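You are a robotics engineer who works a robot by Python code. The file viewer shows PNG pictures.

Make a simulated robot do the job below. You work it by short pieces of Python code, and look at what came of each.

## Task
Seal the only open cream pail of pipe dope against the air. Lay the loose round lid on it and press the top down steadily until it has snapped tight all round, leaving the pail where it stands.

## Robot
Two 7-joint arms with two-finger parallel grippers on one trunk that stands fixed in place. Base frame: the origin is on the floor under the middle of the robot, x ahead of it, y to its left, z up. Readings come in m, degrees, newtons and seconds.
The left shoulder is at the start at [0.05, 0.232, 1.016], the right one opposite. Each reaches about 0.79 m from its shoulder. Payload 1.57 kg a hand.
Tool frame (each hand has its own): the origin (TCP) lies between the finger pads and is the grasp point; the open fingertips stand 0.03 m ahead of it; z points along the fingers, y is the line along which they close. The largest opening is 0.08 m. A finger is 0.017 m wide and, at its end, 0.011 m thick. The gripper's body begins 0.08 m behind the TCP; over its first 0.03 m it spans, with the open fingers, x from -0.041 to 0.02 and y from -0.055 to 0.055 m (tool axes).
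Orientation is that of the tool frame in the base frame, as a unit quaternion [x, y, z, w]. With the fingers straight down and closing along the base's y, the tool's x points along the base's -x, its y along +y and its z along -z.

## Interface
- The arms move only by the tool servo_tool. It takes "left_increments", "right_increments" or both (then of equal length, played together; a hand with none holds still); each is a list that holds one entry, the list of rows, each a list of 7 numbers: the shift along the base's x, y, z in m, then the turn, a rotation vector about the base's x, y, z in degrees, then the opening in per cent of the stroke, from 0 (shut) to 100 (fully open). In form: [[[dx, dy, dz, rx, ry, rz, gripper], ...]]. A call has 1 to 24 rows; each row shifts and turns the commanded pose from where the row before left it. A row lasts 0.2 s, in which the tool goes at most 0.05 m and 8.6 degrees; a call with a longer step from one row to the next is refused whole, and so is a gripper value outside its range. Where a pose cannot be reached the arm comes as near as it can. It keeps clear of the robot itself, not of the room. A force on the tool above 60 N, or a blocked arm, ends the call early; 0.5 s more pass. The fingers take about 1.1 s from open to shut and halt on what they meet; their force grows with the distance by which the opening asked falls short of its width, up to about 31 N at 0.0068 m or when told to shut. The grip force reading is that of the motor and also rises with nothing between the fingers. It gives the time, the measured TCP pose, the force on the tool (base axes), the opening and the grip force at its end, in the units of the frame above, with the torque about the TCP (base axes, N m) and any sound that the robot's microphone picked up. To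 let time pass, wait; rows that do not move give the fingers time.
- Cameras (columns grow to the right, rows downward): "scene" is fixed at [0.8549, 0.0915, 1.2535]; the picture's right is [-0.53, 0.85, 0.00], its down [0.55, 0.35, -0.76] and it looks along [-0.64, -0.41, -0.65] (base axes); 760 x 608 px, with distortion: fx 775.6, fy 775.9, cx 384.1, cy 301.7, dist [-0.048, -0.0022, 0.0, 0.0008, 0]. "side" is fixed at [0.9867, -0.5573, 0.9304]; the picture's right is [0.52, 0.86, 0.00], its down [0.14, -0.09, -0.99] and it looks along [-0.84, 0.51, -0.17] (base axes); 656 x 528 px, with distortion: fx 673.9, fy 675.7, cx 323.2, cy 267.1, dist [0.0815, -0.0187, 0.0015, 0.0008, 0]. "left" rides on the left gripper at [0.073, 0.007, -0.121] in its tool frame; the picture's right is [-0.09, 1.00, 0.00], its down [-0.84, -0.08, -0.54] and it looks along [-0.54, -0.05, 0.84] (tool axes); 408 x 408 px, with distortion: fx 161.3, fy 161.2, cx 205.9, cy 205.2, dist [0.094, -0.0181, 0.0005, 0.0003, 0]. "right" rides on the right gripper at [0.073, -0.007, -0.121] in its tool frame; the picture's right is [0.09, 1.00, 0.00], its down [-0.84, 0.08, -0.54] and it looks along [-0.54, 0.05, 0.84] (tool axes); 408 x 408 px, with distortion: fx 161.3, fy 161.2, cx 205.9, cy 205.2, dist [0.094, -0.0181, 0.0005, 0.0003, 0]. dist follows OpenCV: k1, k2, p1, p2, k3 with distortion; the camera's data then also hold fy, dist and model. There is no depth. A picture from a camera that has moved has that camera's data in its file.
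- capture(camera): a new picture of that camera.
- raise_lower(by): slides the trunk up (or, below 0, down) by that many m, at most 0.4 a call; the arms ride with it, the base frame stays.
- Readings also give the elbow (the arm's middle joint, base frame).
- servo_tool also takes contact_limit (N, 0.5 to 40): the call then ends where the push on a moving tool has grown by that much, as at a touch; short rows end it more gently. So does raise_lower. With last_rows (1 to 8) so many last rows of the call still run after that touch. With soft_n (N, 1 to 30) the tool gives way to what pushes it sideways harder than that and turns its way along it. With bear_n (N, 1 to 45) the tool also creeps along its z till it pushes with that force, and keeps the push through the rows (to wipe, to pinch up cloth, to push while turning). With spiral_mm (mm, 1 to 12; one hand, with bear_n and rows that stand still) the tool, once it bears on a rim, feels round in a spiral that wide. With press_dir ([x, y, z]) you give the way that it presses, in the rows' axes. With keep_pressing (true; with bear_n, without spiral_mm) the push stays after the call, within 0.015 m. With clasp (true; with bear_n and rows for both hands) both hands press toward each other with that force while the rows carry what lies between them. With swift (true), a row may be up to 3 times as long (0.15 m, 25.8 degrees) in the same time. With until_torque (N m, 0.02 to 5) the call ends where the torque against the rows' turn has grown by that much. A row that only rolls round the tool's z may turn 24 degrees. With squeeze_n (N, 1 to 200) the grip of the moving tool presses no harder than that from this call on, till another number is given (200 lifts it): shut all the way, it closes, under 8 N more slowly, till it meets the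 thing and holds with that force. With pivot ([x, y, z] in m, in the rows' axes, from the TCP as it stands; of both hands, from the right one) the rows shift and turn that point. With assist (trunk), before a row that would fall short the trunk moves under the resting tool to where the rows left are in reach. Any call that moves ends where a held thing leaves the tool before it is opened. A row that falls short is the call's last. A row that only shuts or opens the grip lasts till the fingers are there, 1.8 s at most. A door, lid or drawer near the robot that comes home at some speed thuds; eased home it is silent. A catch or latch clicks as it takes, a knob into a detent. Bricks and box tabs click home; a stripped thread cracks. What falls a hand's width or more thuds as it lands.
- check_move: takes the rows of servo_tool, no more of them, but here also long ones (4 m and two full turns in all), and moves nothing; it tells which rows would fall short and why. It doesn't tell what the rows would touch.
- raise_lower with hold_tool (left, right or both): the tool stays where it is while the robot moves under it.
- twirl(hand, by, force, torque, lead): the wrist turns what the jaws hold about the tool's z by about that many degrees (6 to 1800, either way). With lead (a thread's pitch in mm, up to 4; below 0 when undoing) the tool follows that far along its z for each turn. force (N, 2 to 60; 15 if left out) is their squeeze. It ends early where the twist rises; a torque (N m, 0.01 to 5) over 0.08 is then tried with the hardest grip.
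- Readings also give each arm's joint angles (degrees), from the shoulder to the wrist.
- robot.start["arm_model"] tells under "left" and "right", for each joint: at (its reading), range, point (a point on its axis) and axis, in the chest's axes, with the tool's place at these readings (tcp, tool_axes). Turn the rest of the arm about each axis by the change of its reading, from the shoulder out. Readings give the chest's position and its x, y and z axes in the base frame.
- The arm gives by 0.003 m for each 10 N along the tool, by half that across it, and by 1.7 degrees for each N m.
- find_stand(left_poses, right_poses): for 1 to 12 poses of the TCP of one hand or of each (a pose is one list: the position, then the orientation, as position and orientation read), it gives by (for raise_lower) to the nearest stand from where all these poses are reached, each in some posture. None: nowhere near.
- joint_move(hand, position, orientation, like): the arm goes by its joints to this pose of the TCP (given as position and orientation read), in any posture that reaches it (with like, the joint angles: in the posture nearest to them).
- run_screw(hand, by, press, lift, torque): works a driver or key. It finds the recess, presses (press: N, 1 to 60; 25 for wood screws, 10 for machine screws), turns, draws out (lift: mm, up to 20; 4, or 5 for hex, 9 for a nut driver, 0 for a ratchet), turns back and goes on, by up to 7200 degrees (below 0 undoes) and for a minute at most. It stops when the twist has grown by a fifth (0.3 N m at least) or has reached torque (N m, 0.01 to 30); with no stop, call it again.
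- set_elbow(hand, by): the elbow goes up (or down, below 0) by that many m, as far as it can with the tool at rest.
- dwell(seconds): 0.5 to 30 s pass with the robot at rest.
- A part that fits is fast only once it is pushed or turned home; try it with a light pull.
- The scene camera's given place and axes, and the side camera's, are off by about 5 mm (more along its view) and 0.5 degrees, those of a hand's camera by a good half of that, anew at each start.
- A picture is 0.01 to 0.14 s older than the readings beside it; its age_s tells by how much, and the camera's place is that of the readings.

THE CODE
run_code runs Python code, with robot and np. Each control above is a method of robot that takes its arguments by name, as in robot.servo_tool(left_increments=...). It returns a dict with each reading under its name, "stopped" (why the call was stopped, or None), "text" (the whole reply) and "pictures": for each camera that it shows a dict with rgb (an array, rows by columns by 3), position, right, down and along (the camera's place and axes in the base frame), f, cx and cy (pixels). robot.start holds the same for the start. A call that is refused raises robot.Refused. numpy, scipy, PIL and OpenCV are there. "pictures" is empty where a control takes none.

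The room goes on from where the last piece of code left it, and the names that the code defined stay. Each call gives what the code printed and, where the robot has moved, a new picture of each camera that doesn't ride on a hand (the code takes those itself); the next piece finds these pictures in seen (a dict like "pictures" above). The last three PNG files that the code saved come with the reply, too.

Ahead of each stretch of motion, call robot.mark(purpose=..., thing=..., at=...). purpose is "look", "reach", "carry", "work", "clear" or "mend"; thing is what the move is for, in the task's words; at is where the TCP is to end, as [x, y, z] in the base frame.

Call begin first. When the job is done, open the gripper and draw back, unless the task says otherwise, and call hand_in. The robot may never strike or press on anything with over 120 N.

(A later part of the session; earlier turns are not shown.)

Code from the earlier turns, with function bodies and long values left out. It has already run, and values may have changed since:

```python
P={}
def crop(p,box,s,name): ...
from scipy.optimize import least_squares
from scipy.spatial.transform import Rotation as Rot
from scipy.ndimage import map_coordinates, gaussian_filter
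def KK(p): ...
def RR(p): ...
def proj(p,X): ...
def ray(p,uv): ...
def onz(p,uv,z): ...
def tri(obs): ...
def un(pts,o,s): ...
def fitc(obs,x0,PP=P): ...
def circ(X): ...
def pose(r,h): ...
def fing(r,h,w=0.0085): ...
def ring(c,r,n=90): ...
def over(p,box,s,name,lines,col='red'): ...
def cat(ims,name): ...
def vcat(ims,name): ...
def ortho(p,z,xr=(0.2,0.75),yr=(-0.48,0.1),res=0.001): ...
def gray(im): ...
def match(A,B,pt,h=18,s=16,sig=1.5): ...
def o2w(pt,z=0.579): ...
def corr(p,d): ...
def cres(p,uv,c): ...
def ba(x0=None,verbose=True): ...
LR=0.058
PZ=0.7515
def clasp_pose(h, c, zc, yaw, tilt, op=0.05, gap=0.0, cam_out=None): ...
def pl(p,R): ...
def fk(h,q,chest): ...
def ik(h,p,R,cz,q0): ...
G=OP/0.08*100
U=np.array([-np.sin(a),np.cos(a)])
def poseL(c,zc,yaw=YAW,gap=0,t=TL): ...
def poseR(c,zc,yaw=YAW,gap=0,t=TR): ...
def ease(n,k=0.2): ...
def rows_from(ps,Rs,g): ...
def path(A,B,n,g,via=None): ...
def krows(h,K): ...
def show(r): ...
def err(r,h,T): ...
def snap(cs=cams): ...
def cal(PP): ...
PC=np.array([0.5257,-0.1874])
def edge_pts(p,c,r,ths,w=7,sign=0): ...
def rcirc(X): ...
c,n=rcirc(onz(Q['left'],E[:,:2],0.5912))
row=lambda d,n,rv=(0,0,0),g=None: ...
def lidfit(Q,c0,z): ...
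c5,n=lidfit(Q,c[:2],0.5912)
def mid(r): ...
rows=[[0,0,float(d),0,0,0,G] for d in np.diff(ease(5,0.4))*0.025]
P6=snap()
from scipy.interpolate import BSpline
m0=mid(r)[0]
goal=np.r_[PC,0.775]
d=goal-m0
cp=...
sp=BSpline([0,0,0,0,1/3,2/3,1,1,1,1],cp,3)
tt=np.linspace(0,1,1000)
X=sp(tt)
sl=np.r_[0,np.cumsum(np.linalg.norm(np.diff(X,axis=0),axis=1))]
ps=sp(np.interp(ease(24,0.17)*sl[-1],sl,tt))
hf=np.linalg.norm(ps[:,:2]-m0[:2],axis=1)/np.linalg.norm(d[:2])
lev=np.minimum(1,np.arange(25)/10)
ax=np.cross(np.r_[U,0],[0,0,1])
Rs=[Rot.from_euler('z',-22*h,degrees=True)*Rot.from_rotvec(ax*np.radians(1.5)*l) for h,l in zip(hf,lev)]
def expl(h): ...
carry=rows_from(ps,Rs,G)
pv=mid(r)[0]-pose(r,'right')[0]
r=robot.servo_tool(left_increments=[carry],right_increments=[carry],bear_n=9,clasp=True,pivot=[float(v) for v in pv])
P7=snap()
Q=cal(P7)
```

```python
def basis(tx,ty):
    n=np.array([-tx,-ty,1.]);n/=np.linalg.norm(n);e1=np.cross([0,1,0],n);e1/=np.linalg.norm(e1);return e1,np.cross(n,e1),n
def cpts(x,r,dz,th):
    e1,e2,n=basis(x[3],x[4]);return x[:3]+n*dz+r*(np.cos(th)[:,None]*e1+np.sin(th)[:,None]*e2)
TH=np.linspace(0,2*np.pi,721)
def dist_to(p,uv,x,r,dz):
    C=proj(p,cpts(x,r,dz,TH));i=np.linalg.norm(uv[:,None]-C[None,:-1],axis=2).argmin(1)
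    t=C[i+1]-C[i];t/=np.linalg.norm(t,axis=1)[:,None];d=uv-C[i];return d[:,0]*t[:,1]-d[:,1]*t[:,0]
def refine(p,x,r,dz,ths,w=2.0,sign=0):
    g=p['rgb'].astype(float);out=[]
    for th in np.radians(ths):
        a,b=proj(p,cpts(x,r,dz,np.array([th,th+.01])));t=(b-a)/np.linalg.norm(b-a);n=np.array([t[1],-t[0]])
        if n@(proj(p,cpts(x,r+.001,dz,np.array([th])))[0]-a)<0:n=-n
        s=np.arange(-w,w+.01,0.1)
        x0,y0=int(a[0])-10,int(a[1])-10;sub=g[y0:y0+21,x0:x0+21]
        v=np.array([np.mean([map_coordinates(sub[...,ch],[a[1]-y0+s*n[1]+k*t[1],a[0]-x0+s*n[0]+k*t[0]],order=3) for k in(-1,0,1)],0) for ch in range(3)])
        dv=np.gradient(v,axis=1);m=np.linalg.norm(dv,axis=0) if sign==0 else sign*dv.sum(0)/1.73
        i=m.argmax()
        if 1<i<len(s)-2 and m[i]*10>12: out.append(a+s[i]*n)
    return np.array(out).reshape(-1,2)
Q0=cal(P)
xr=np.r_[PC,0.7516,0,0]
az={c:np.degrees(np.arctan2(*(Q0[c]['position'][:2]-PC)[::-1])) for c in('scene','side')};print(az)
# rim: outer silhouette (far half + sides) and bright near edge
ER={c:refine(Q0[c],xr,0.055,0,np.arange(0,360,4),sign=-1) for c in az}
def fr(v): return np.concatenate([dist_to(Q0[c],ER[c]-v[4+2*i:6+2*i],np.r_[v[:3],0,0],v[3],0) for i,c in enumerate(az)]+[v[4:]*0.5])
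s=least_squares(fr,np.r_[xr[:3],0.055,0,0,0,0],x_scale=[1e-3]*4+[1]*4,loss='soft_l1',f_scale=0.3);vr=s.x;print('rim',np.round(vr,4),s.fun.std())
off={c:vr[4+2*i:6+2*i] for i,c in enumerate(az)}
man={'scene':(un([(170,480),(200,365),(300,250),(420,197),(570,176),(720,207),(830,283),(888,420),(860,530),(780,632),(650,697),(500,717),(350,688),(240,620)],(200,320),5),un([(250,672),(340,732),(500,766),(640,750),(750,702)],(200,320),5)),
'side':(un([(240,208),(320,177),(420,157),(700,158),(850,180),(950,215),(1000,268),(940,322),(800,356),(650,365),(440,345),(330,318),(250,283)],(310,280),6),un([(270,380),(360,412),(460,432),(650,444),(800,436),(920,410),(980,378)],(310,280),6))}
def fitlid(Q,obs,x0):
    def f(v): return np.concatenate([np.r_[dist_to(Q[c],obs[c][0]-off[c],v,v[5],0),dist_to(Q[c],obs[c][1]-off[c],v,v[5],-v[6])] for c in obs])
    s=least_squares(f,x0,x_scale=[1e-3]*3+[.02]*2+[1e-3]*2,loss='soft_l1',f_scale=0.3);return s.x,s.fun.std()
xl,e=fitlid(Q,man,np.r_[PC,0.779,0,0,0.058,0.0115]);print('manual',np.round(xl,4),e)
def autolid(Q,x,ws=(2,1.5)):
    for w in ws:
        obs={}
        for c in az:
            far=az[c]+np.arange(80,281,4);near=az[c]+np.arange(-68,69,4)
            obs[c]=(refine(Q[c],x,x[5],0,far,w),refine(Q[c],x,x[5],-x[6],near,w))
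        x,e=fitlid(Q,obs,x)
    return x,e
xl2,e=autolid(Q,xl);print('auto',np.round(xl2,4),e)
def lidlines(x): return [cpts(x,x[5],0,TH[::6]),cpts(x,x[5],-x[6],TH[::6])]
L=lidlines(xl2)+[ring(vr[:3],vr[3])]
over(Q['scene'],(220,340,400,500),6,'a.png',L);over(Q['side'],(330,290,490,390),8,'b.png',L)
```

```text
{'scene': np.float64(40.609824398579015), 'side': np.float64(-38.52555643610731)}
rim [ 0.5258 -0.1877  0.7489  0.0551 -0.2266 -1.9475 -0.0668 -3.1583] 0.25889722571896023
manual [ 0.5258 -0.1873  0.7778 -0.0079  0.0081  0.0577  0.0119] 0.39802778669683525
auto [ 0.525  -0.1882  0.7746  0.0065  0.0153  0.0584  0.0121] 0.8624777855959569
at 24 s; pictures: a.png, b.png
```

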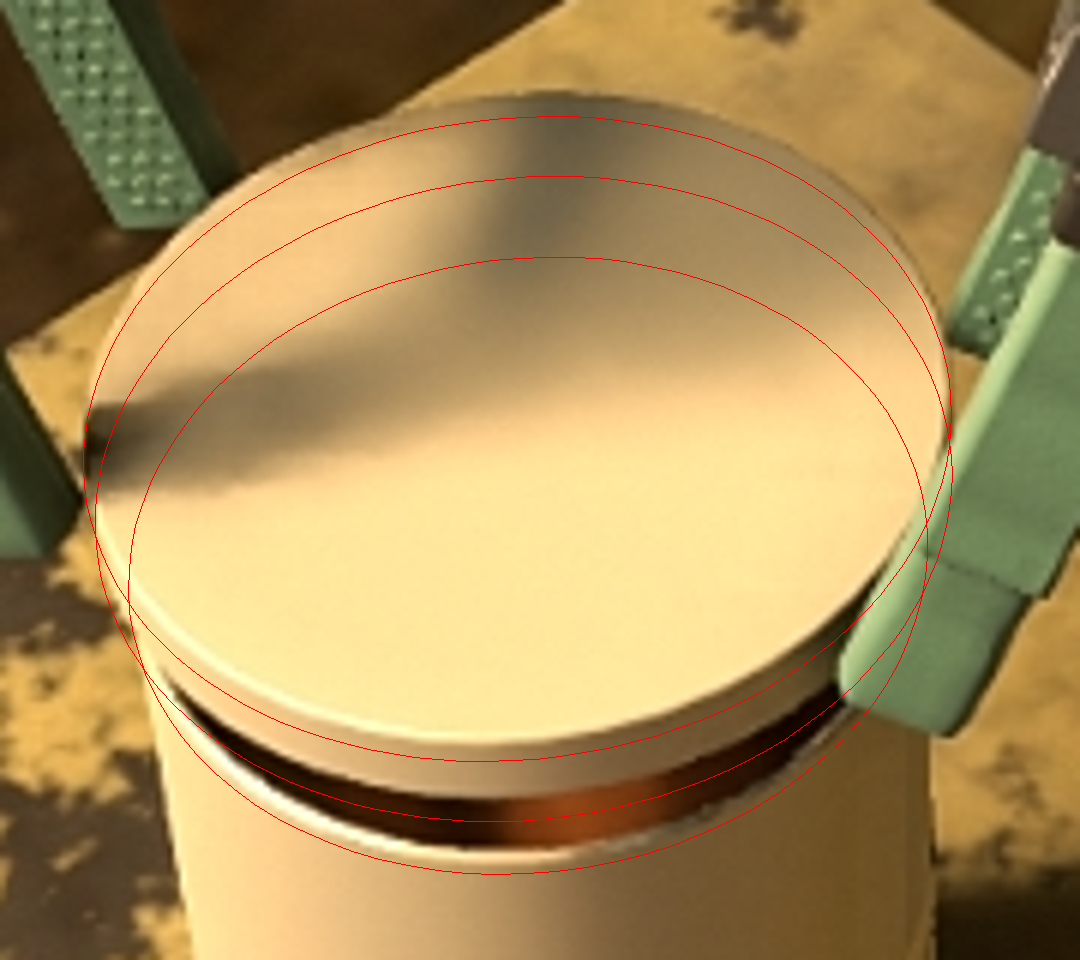

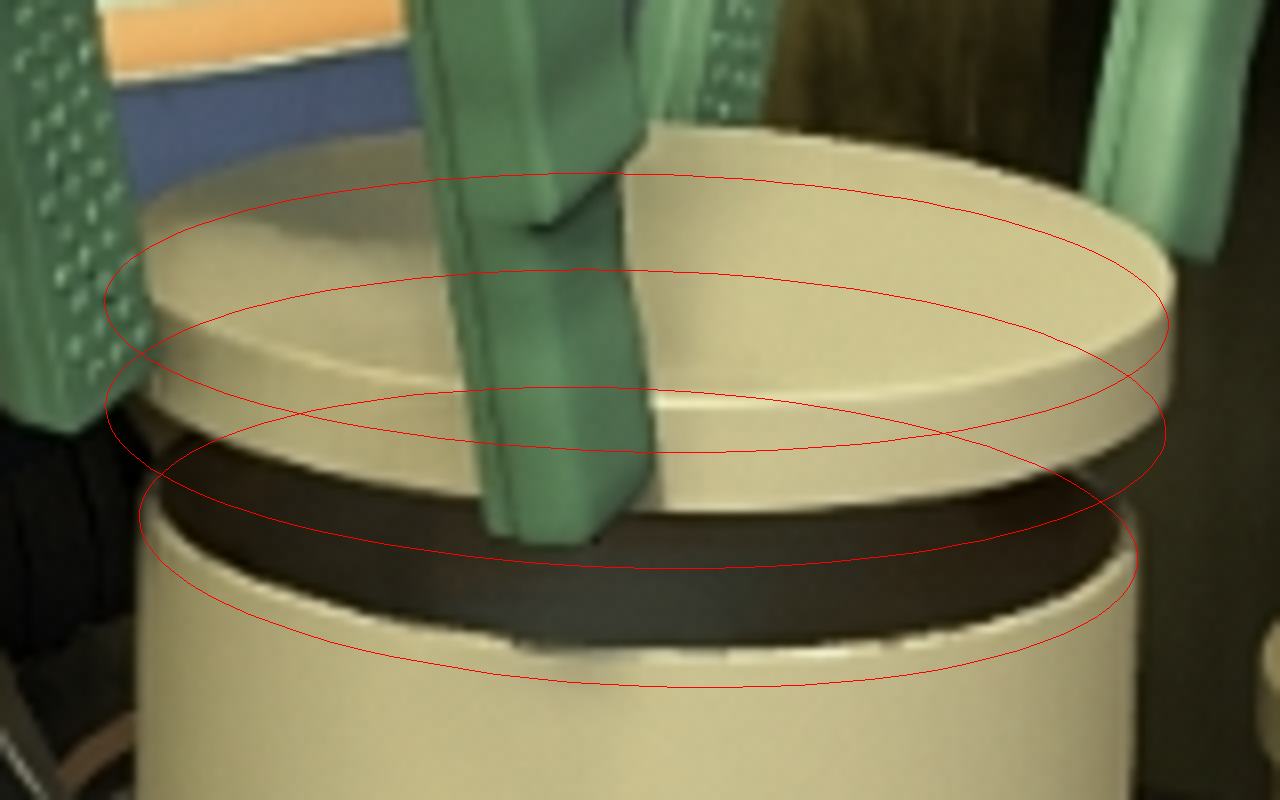

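```python
def fr(v): return np.concatenate([dist_to(Q0[c],ER[c]-v[1+2*i:3+2*i],xr,v[0],0) for i,c in enumerate(az)])
s=least_squares(fr,np.r_[0.055,0,0,0,0],x_scale=[1e-3]+[1]*4,loss='soft_l1',f_scale=0.3);print('rim',np.round(s.x,4),s.fun.std())
off={c:s.x[1+2*i:3+2*i] for i,c in enumerate(az)};vr=np.r_[xr[:3],s.x[0]]
xl,e=fitlid(Q,man,np.r_[PC,0.779,0,0,0.058,0.0115]);print('manual',np.round(xl,4),e)
xl2,e=autolid(Q,xl);print('auto',np.round(xl2,4),e, 'offset mm',np.round((xl2[:3]-xr[:3])*1000,2))
L=lidlines(xl2)+[ring(vr[:3],vr[3])]
over(Q['scene'],(220,340,400,500),6,'a.png',L);over(Q['side'],(330,290,490,390),8,'b.png',L);over(Q['right'],(140,100,280,260),7,'c.png',L)
```

```text
rim [ 0.0551 -0.4029  0.0765 -0.3446 -0.1635] 0.2944108273870683
manual [ 0.5258 -0.1869  0.7805 -0.0119  0.0109  0.0575  0.0119] 0.4032194980052037
auto [ 0.5257 -0.1874  0.7804 -0.0087  0.0141  0.0579  0.0115] 0.32521072459114064 offset mm [ 0.01 -0.04 28.76]
at 24 s; pictures: a.png, b.png, c.png
```

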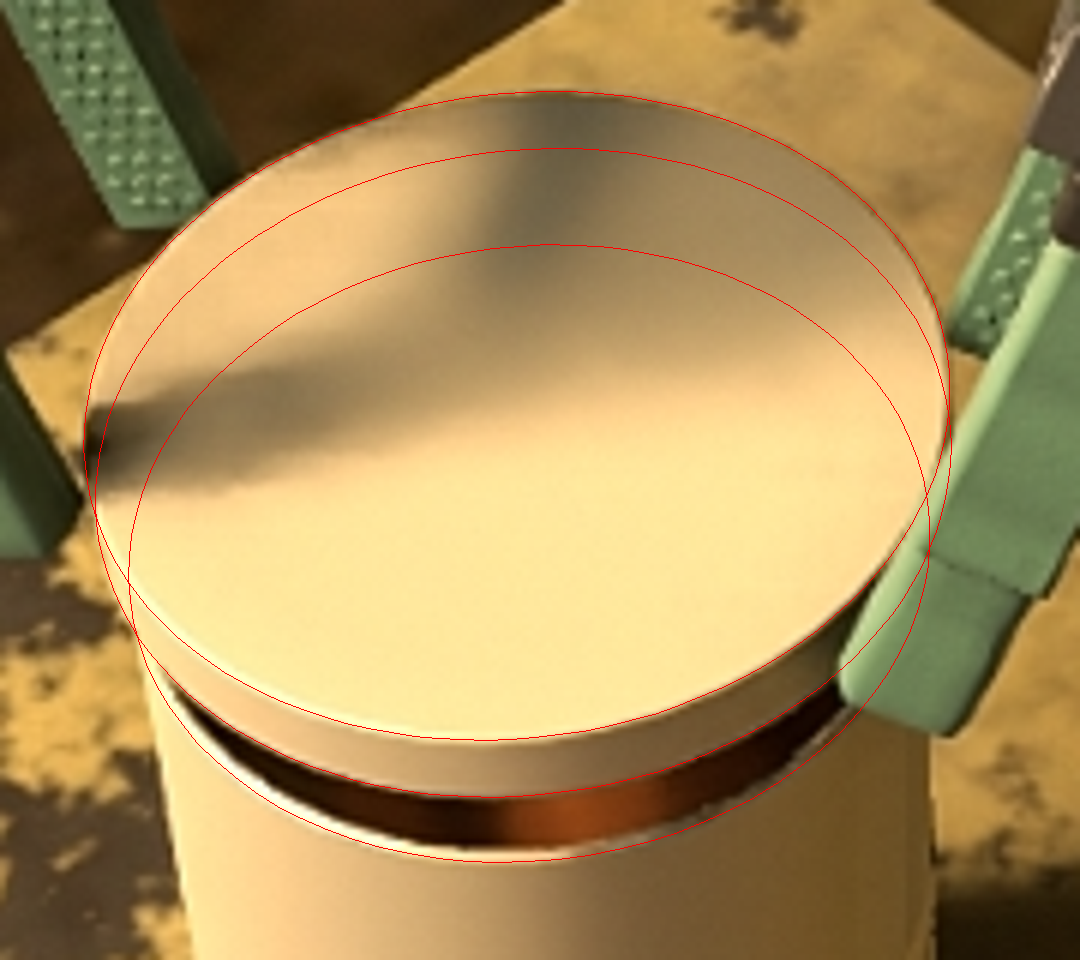

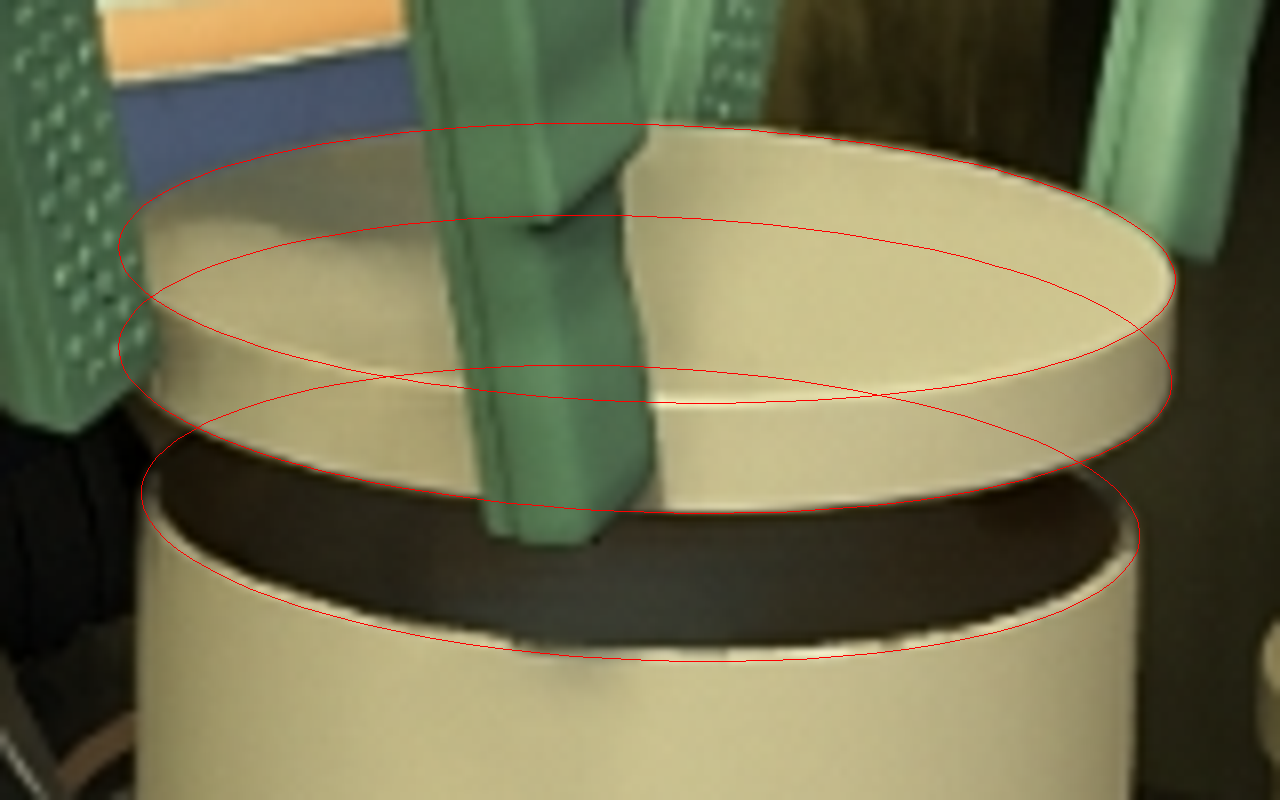

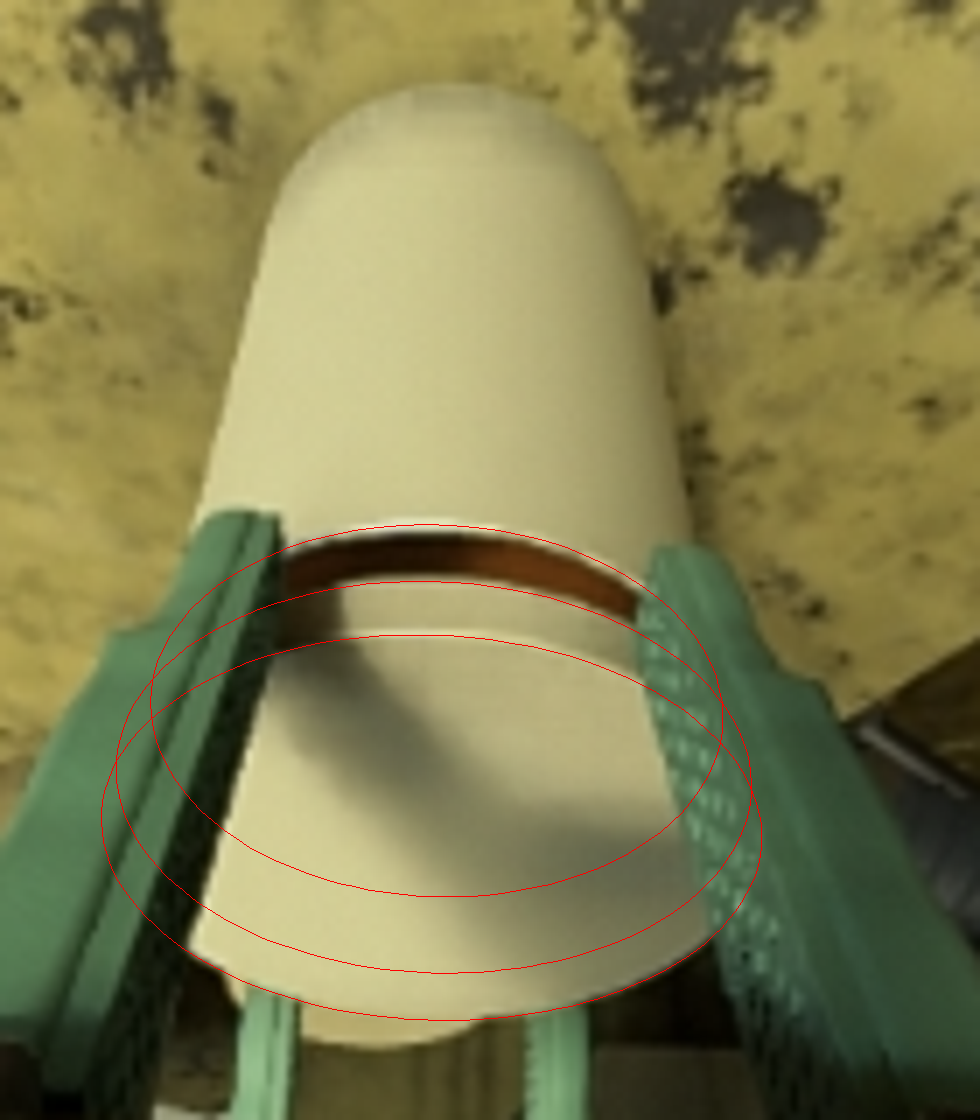

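```python
def both(d,rv,n,**kw):
    pv=mid(r)[0]-pose(r,'right')[0]
    rows=[[float(v) for v in np.r_[np.array(d)*k,np.array(rv)*k,G]] for k in np.diff(ease(n,0.3))]
    return robot.servo_tool(left_increments=[rows],right_increments=[rows],pivot=[float(v) for v in pv],**kw)
robot.mark(purpose='carry',thing='loose round lid',at=[float(v) for v in pose(r,'right')[0]-[0,0,0.021]])
m7=mid(r)[0]
r=both([0,0,-0.015],[-0.7,-0.45,0],5,bear_n=8,clasp=True);show(r);print(mid(r))
S8=r;P8=snap();Q=cal(P8)
x=xl2.copy();x[:3]+=mid(r)[0]-m7;x[3:5]=0
x8,e=autolid(Q,x,(3,2,1.5));print('auto',np.round(x8,4),e, 'offset mm',np.round((x8[:3]-xr[:3])*1000,2))
L=lidlines(x8)
over(Q['scene'],(220,340,400,500),6,'a.png',L);over(Q['side'],(330,300,490,400),8,'b.png',L)
```

```text
stopped: None t 25.5
left [0.5022, -0.122, 0.7859] F [-4.9, 7.3, -0.4] T [0.17, 0.1, -0.06] op 0.0505 g 2.2 q [96.5, -5.8, -80.7, 58.0, -87.6, 82.3, -5.8] elb [0.3382, 0.1802, 0.9314]
right [0.5474, -0.2513, 0.7876] F [2.6, -6.9, -0.1] T [-0.15, -0.13, -0.04] op 0.0503 g 2.2 q [95.3, 35.4, -79.6, 56.2, 102.5, -102.5, -85.0] elb [0.3003, -0.3848, 0.9213]
{"left joints allow a turn about the tool's z of": [160.0, -180.0], "right joints allow a turn about the tool's z of": [260.0, -80.0], 'trunk travel left (down, up)': [-0.065, 0.378], 'chest position': [-0.0009, 0.0006, 0.8967]}
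(array([ 0.52513523, -0.18709254,  0.76061505]), array([-0.03376281,  0.09729466, -0.00101136]))
auto [ 0.5259 -0.1876  0.7654  0.      0.0047  0.0579  0.0112] 0.3766738239783572 offset mm [ 0.16 -0.15 13.76]
at 26 s; pictures: scene, side, a.png, b.png
```

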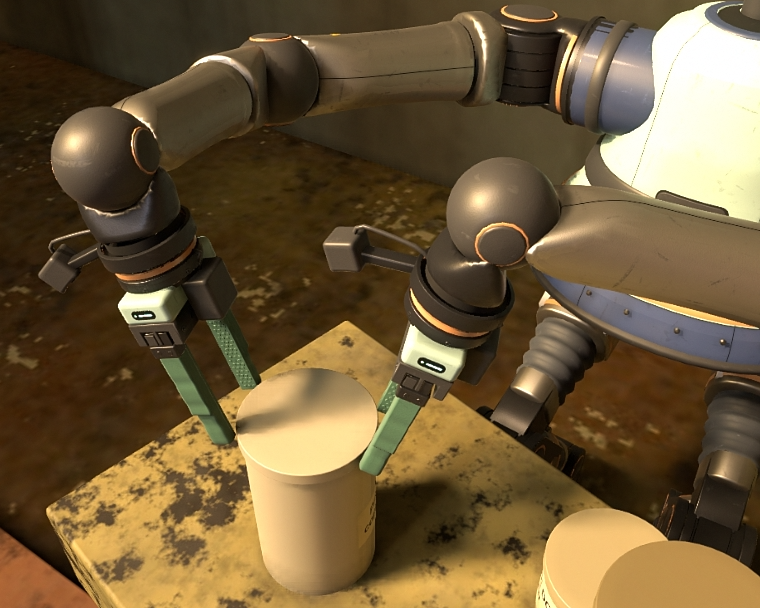

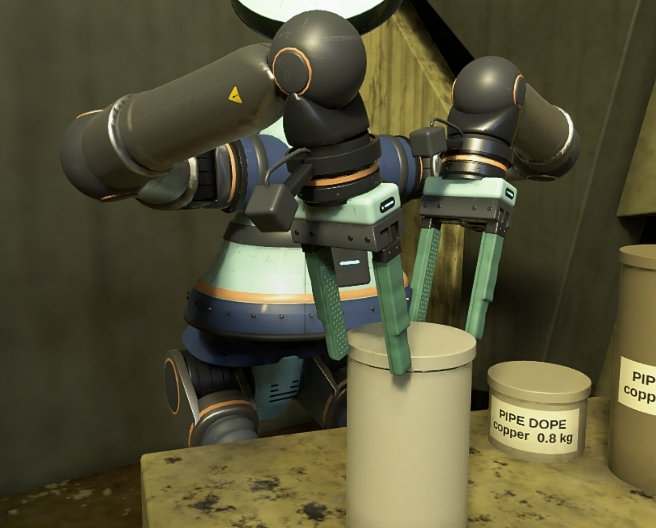

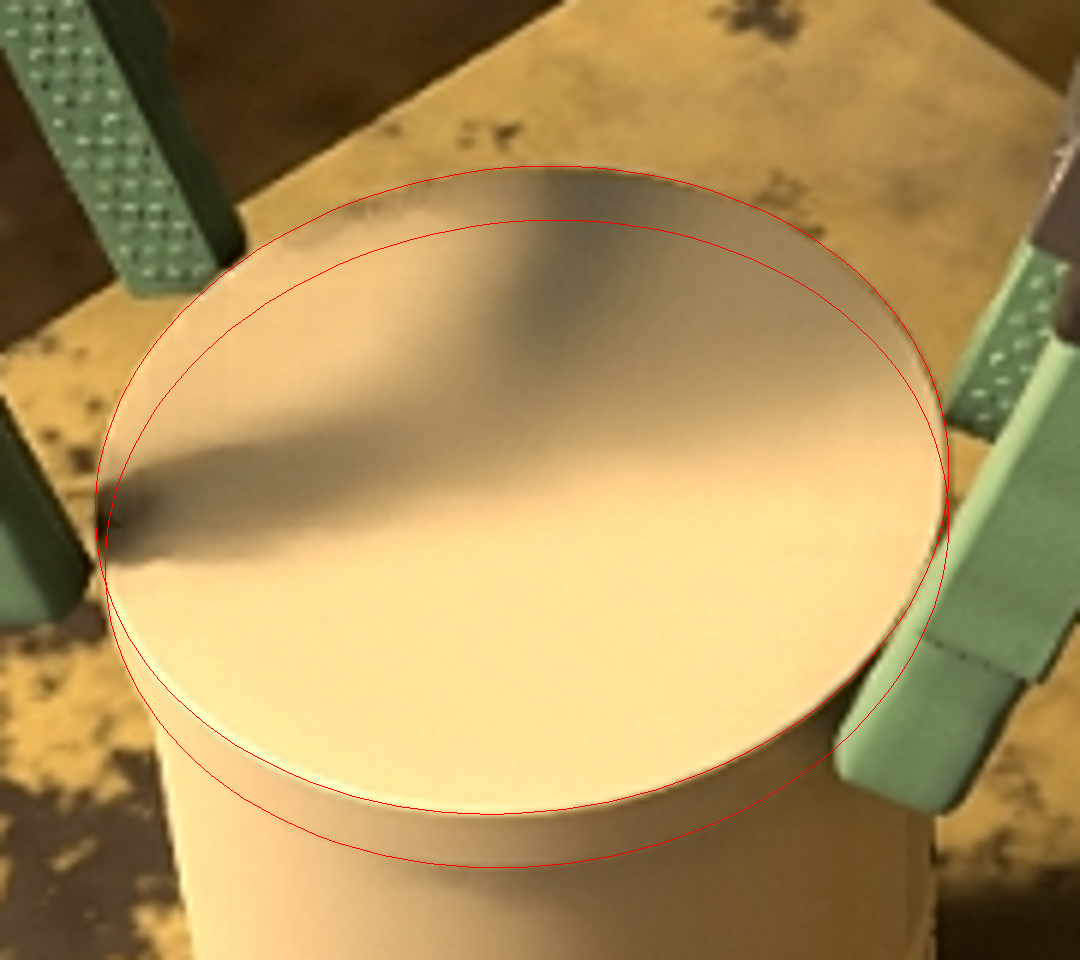

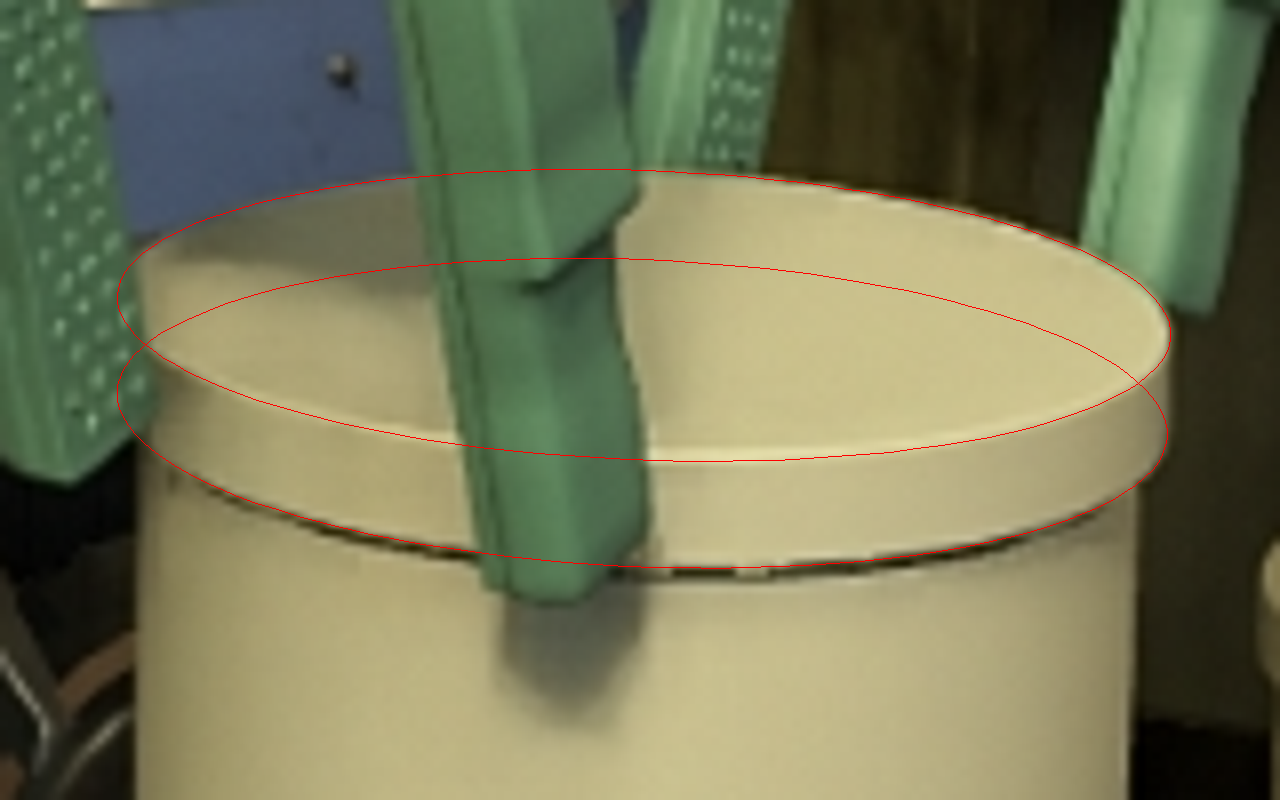

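```python
m8=mid(r)[0]
r=robot.servo_tool(left_increments=[row([0,0,-0.012],14)],right_increments=[row([0,0,-0.012],14)],contact_limit=2.5);show(r);print(mid(r))
S9=r;P9=snap();Q=cal(P9)
x=x8.copy();x[2]+=mid(r)[0][2]-m8[2]
x9,e=autolid(Q,x,(3,2,1.5));print('auto',np.round(x9,4),e, 'offset mm',np.round((x9[:3]-xr[:3])*1000,2))
L=lidlines(x9)
over(Q['scene'],(220,340,400,500),6,'a.png',L);vcat([over(Q['side'],(330,310,490,390),8,None,L),over(Q['side'],(330,310,490,390),8,None,[])],'b.png')
```

```text
stopped: stopped in row 4 (left hand): the force on the tool changed by as much as was asked; the commanded pose now lies on the row's line, as far along as the tool got t 26.9
left [0.5016, -0.1223, 0.784] F [-1.1, 3.6, -0.9] T [0.09, 0.07, -0.07] op 0.0498 g 0.5 q [96.3, -5.5, -80.8, 58.5, -87.8, 81.9, -5.6] elb [0.3372, 0.1837, 0.9331]
right [0.5489, -0.2534, 0.7841] F [2.1, -2.9, 0.7] T [-0.09, -0.04, 0.0] op 0.0498 g 0.1 q [95.1, 35.5, -79.6, 56.4, 102.3, -102.3, -84.9] elb [0.3011, -0.3881, 0.922]
{"left joints allow a turn about the tool's z of": [160.0, -180.0], "right joints allow a turn about the tool's z of": [260.0, -80.0], 'trunk travel left (down, up)': [-0.065, 0.378], 'chest position': [-0.0009, 0.0006, 0.8967], 'stopped in row 4 (left hand)': "the force on the tool changed by as much as was asked; the commanded pose now lies on the row's line, as far along as the tool got"}
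(array([ 0.52569598, -0.18833232,  0.7579359 ]), array([-0.03577358,  0.09906864,  0.00068846]))
auto [ 0.5262 -0.1877  0.7632  0.0013  0.0096  0.0578  0.0117] 0.30189805593467356 offset mm [ 0.48 -0.26 11.62]
at 27 s; pictures: scene, side, a.png, b.png
```

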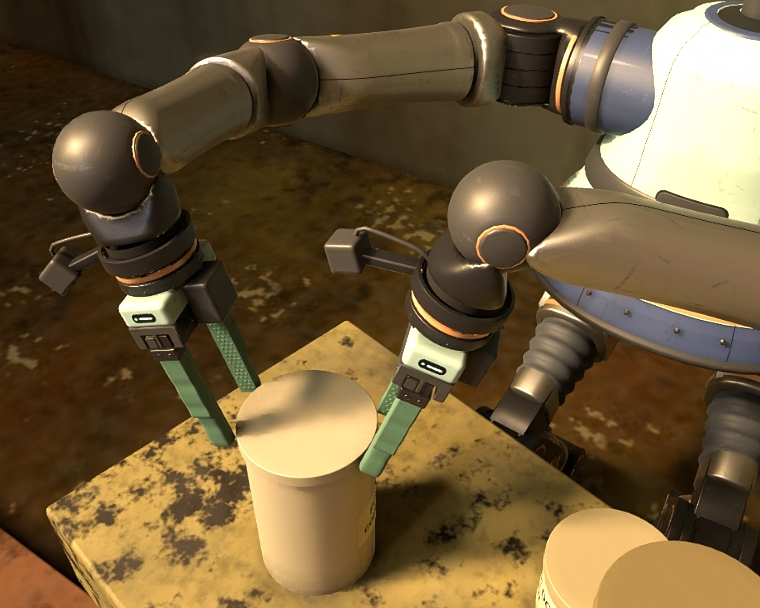

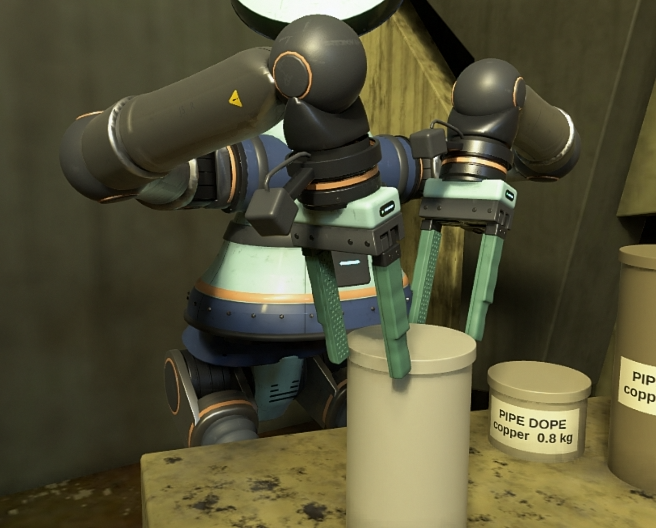

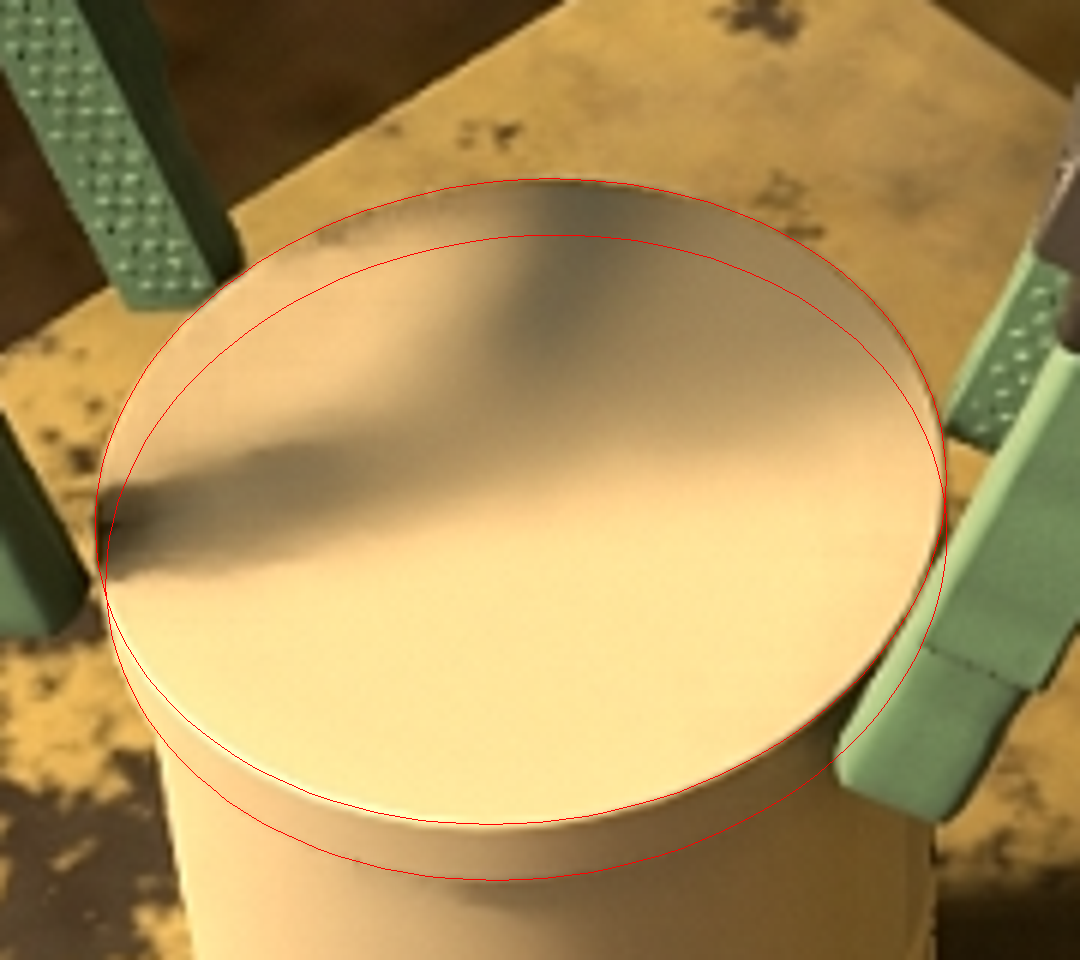

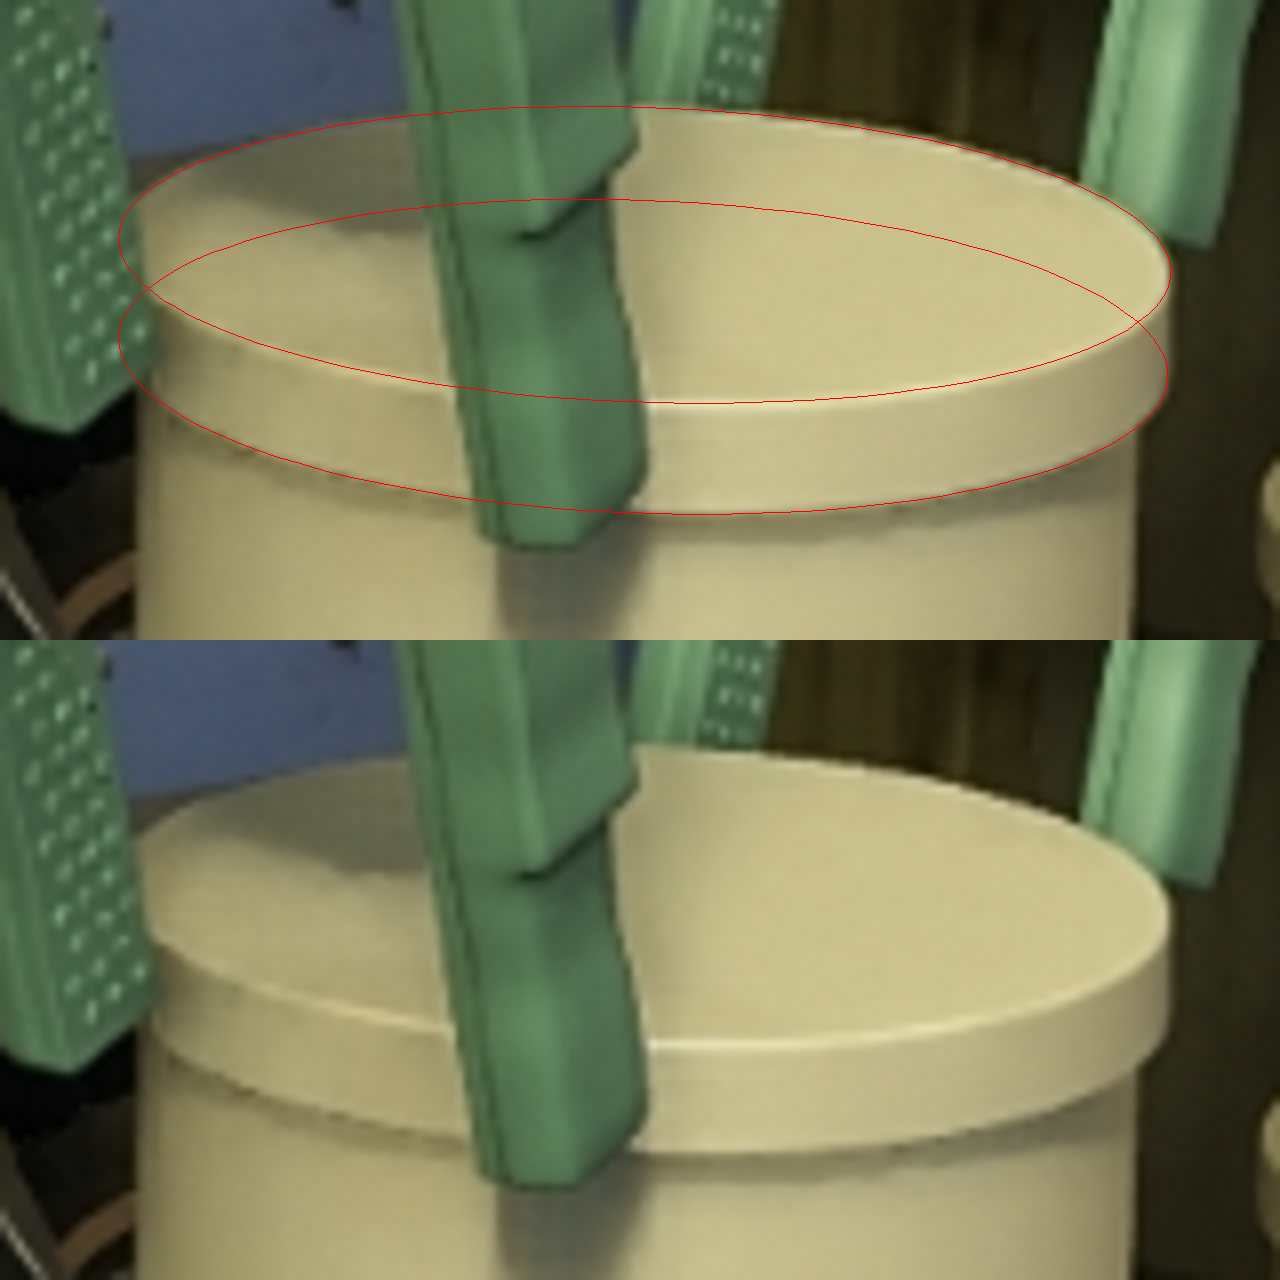

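```python
m9=mid(r)[0]
r=both([-0.0003,0.0002,-0.004],[-0.3,0,0],5,bear_n=7,clasp=True);show(r);print(mid(r))
S10=r;P10=snap();Q=cal(P10)
x=x9.copy();x[2]+=mid(r)[0][2]-m9[2]
x10,e=autolid(Q,x,(3,2,1.5));print('auto',np.round(x10,4),e, 'offset mm',np.round((x10[:3]-xr[:3])*1000,2))
L=lidlines(x10)
vcat([over(Q['side'],(330,310,490,390),8,None,L),over(Q['side'],(330,310,490,390),8,None,[])],'b.png')
```

```text
stopped: None t 28.4
left [0.5026, -0.1235, 0.7818] F [-3.8, 5.4, -0.2] T [0.15, 0.08, -0.15] op 0.0502 g 0.9 q [95.9, -5.5, -81.0, 58.4, -87.8, 81.6, -5.6] elb [0.3406, 0.1836, 0.9275]
right [0.5481, -0.2539, 0.7805] F [3.8, -5.5, 0.2] T [-0.16, -0.08, -0.03] op 0.0502 g 0.8 q [94.7, 35.9, -79.6, 57.1, 102.0, -101.8, -84.6] elb [0.2999, -0.3885, 0.9184]
{"left joints allow a turn about the tool's z of": [160.0, -180.0], "right joints allow a turn about the tool's z of": [260.0, -80.0], 'trunk travel left (down, up)': [-0.065, 0.378], 'chest position': [-0.0009, 0.0006, 0.8967]}
(array([ 0.52575127, -0.1893144 ,  0.75501579]), array([-0.03417407,  0.09837311,  0.00222684]))
auto [ 0.5264 -0.1883  0.7595 -0.003   0.0136  0.0579  0.0114] 0.3706164512833815 offset mm [ 0.67 -0.9   7.87]
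at 28 s; pictures: scene, side, b.png
```

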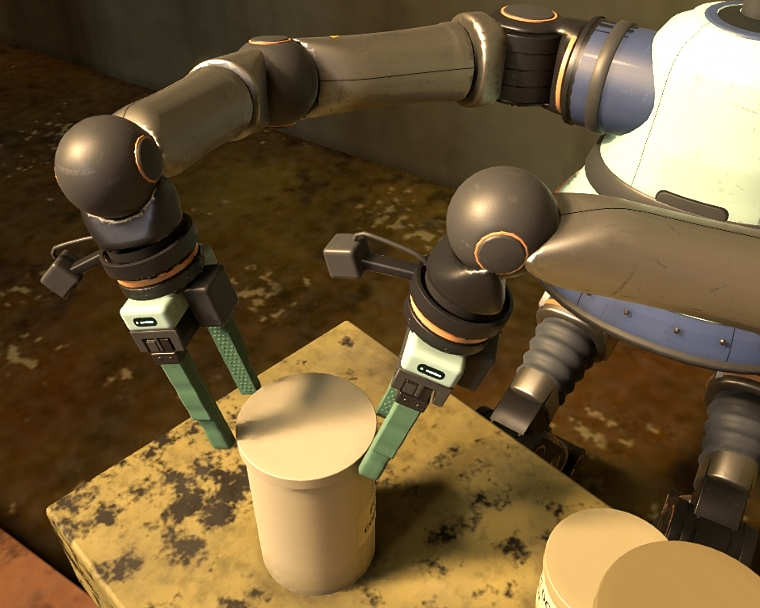

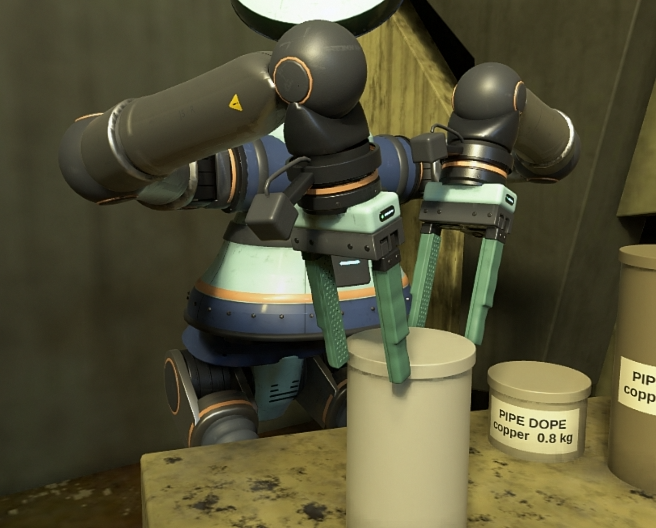

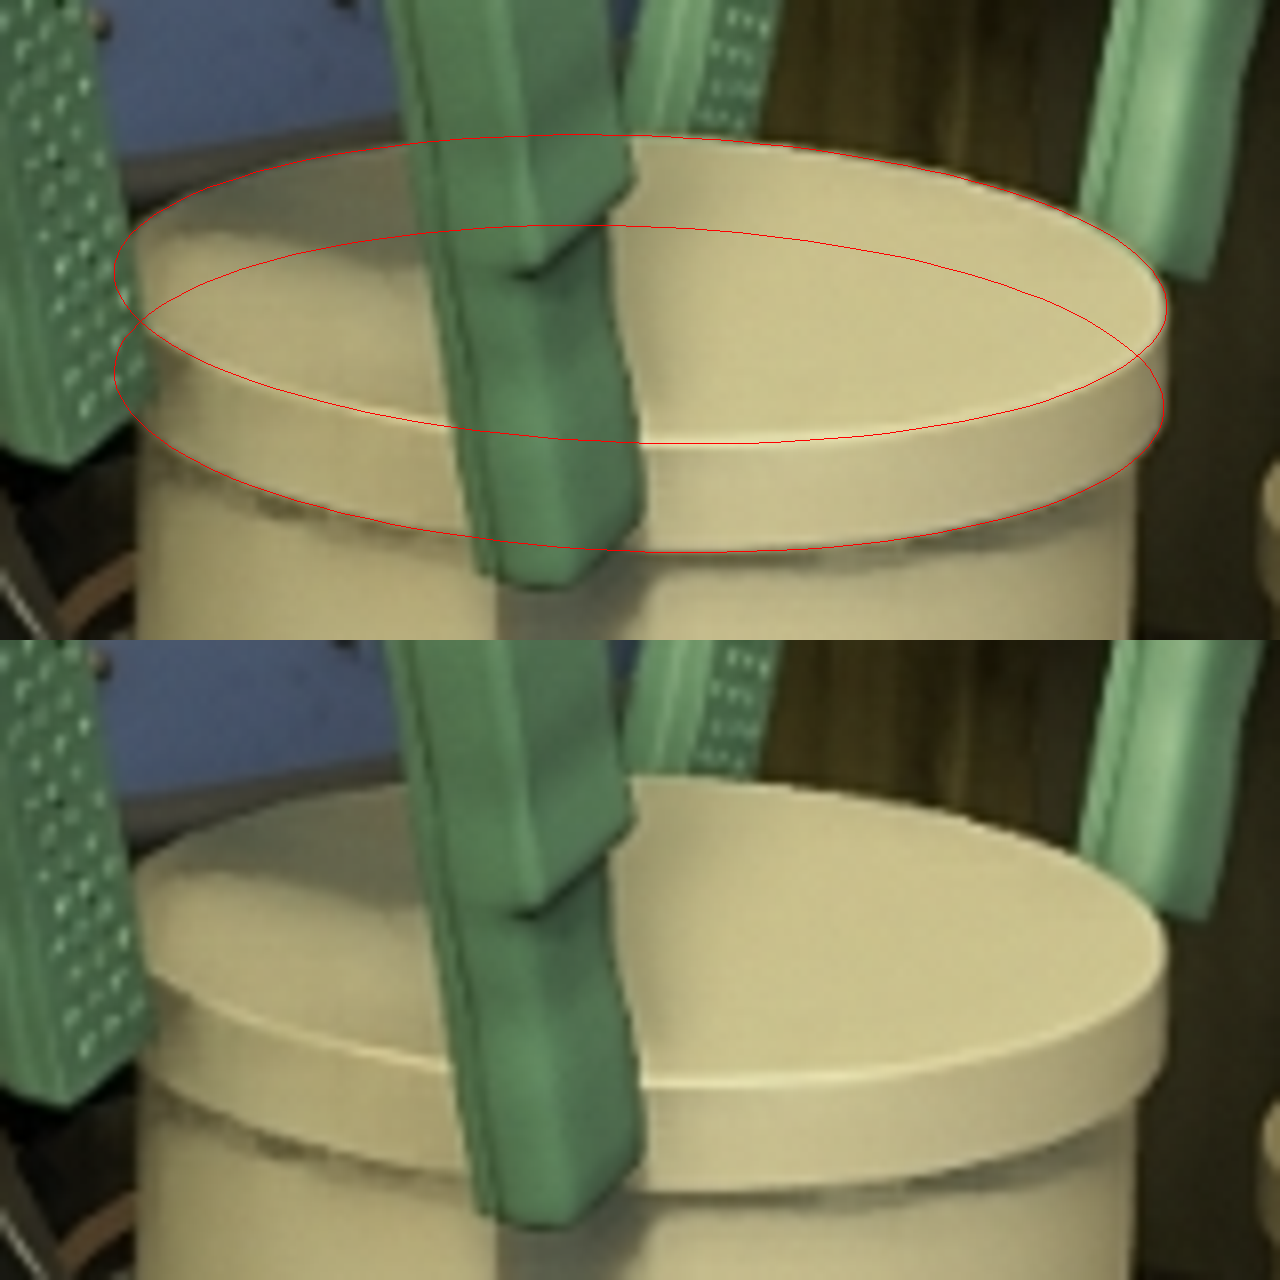

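```python
def look(x,tag='auto',ws=(3,2,1.5)):
    global Q,PP
    PP=snap();Q=cal(PP)
    x,e=autolid(Q,x,ws);print(tag,np.round(x,4),round(e,2),'offset mm',np.round((x[:3]-xr[:3])*1000,2))
    vcat([over(Q['side'],(330,310,490,390),7,None,lidlines(x)),over(Q['side'],(330,310,490,390),7,None,[])],'b.png')
    return x
r=both([-0.0005,0.0007,-0.003],[-0.5,0,0],4,bear_n=7,clasp=True);show(r);print(mid(r))
x=x10.copy();x[2]-=0.002
x11=look(x)
```

```text
stopped: None t 29.5
left [0.5019, -0.1227, 0.7764] F [-2.7, 7.0, 0.2] T [0.14, 0.09, -0.11] op 0.0503 g 1.3 q [95.2, -4.8, -81.0, 59.3, -87.9, 80.9, -5.5] elb [0.3375, 0.1886, 0.9246]
right [0.5471, -0.2513, 0.7787] F [2.9, -6.7, -0.3] T [-0.19, -0.09, -0.01] op 0.0502 g 1.2 q [94.5, 35.5, -79.9, 57.1, 101.5, -101.9, -84.3] elb [0.3033, -0.3889, 0.9178]
{"left joints allow a turn about the tool's z of": [160.0, -180.0], "right joints allow a turn about the tool's z of": [260.0, -80.0], 'trunk travel left (down, up)': [-0.065, 0.378], 'chest position': [-0.0009, 0.0006, 0.8967]}
(array([ 0.52484172, -0.187856  ,  0.75140771]), array([-0.03375783,  0.09666926, -0.00110489]))
auto [ 0.5258 -0.1878  0.7561 -0.0093  0.0041  0.0579  0.0114] 0.37 offset mm [ 0.1  -0.38  4.47]
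at 30 s; pictures: scene, side, b.png
```

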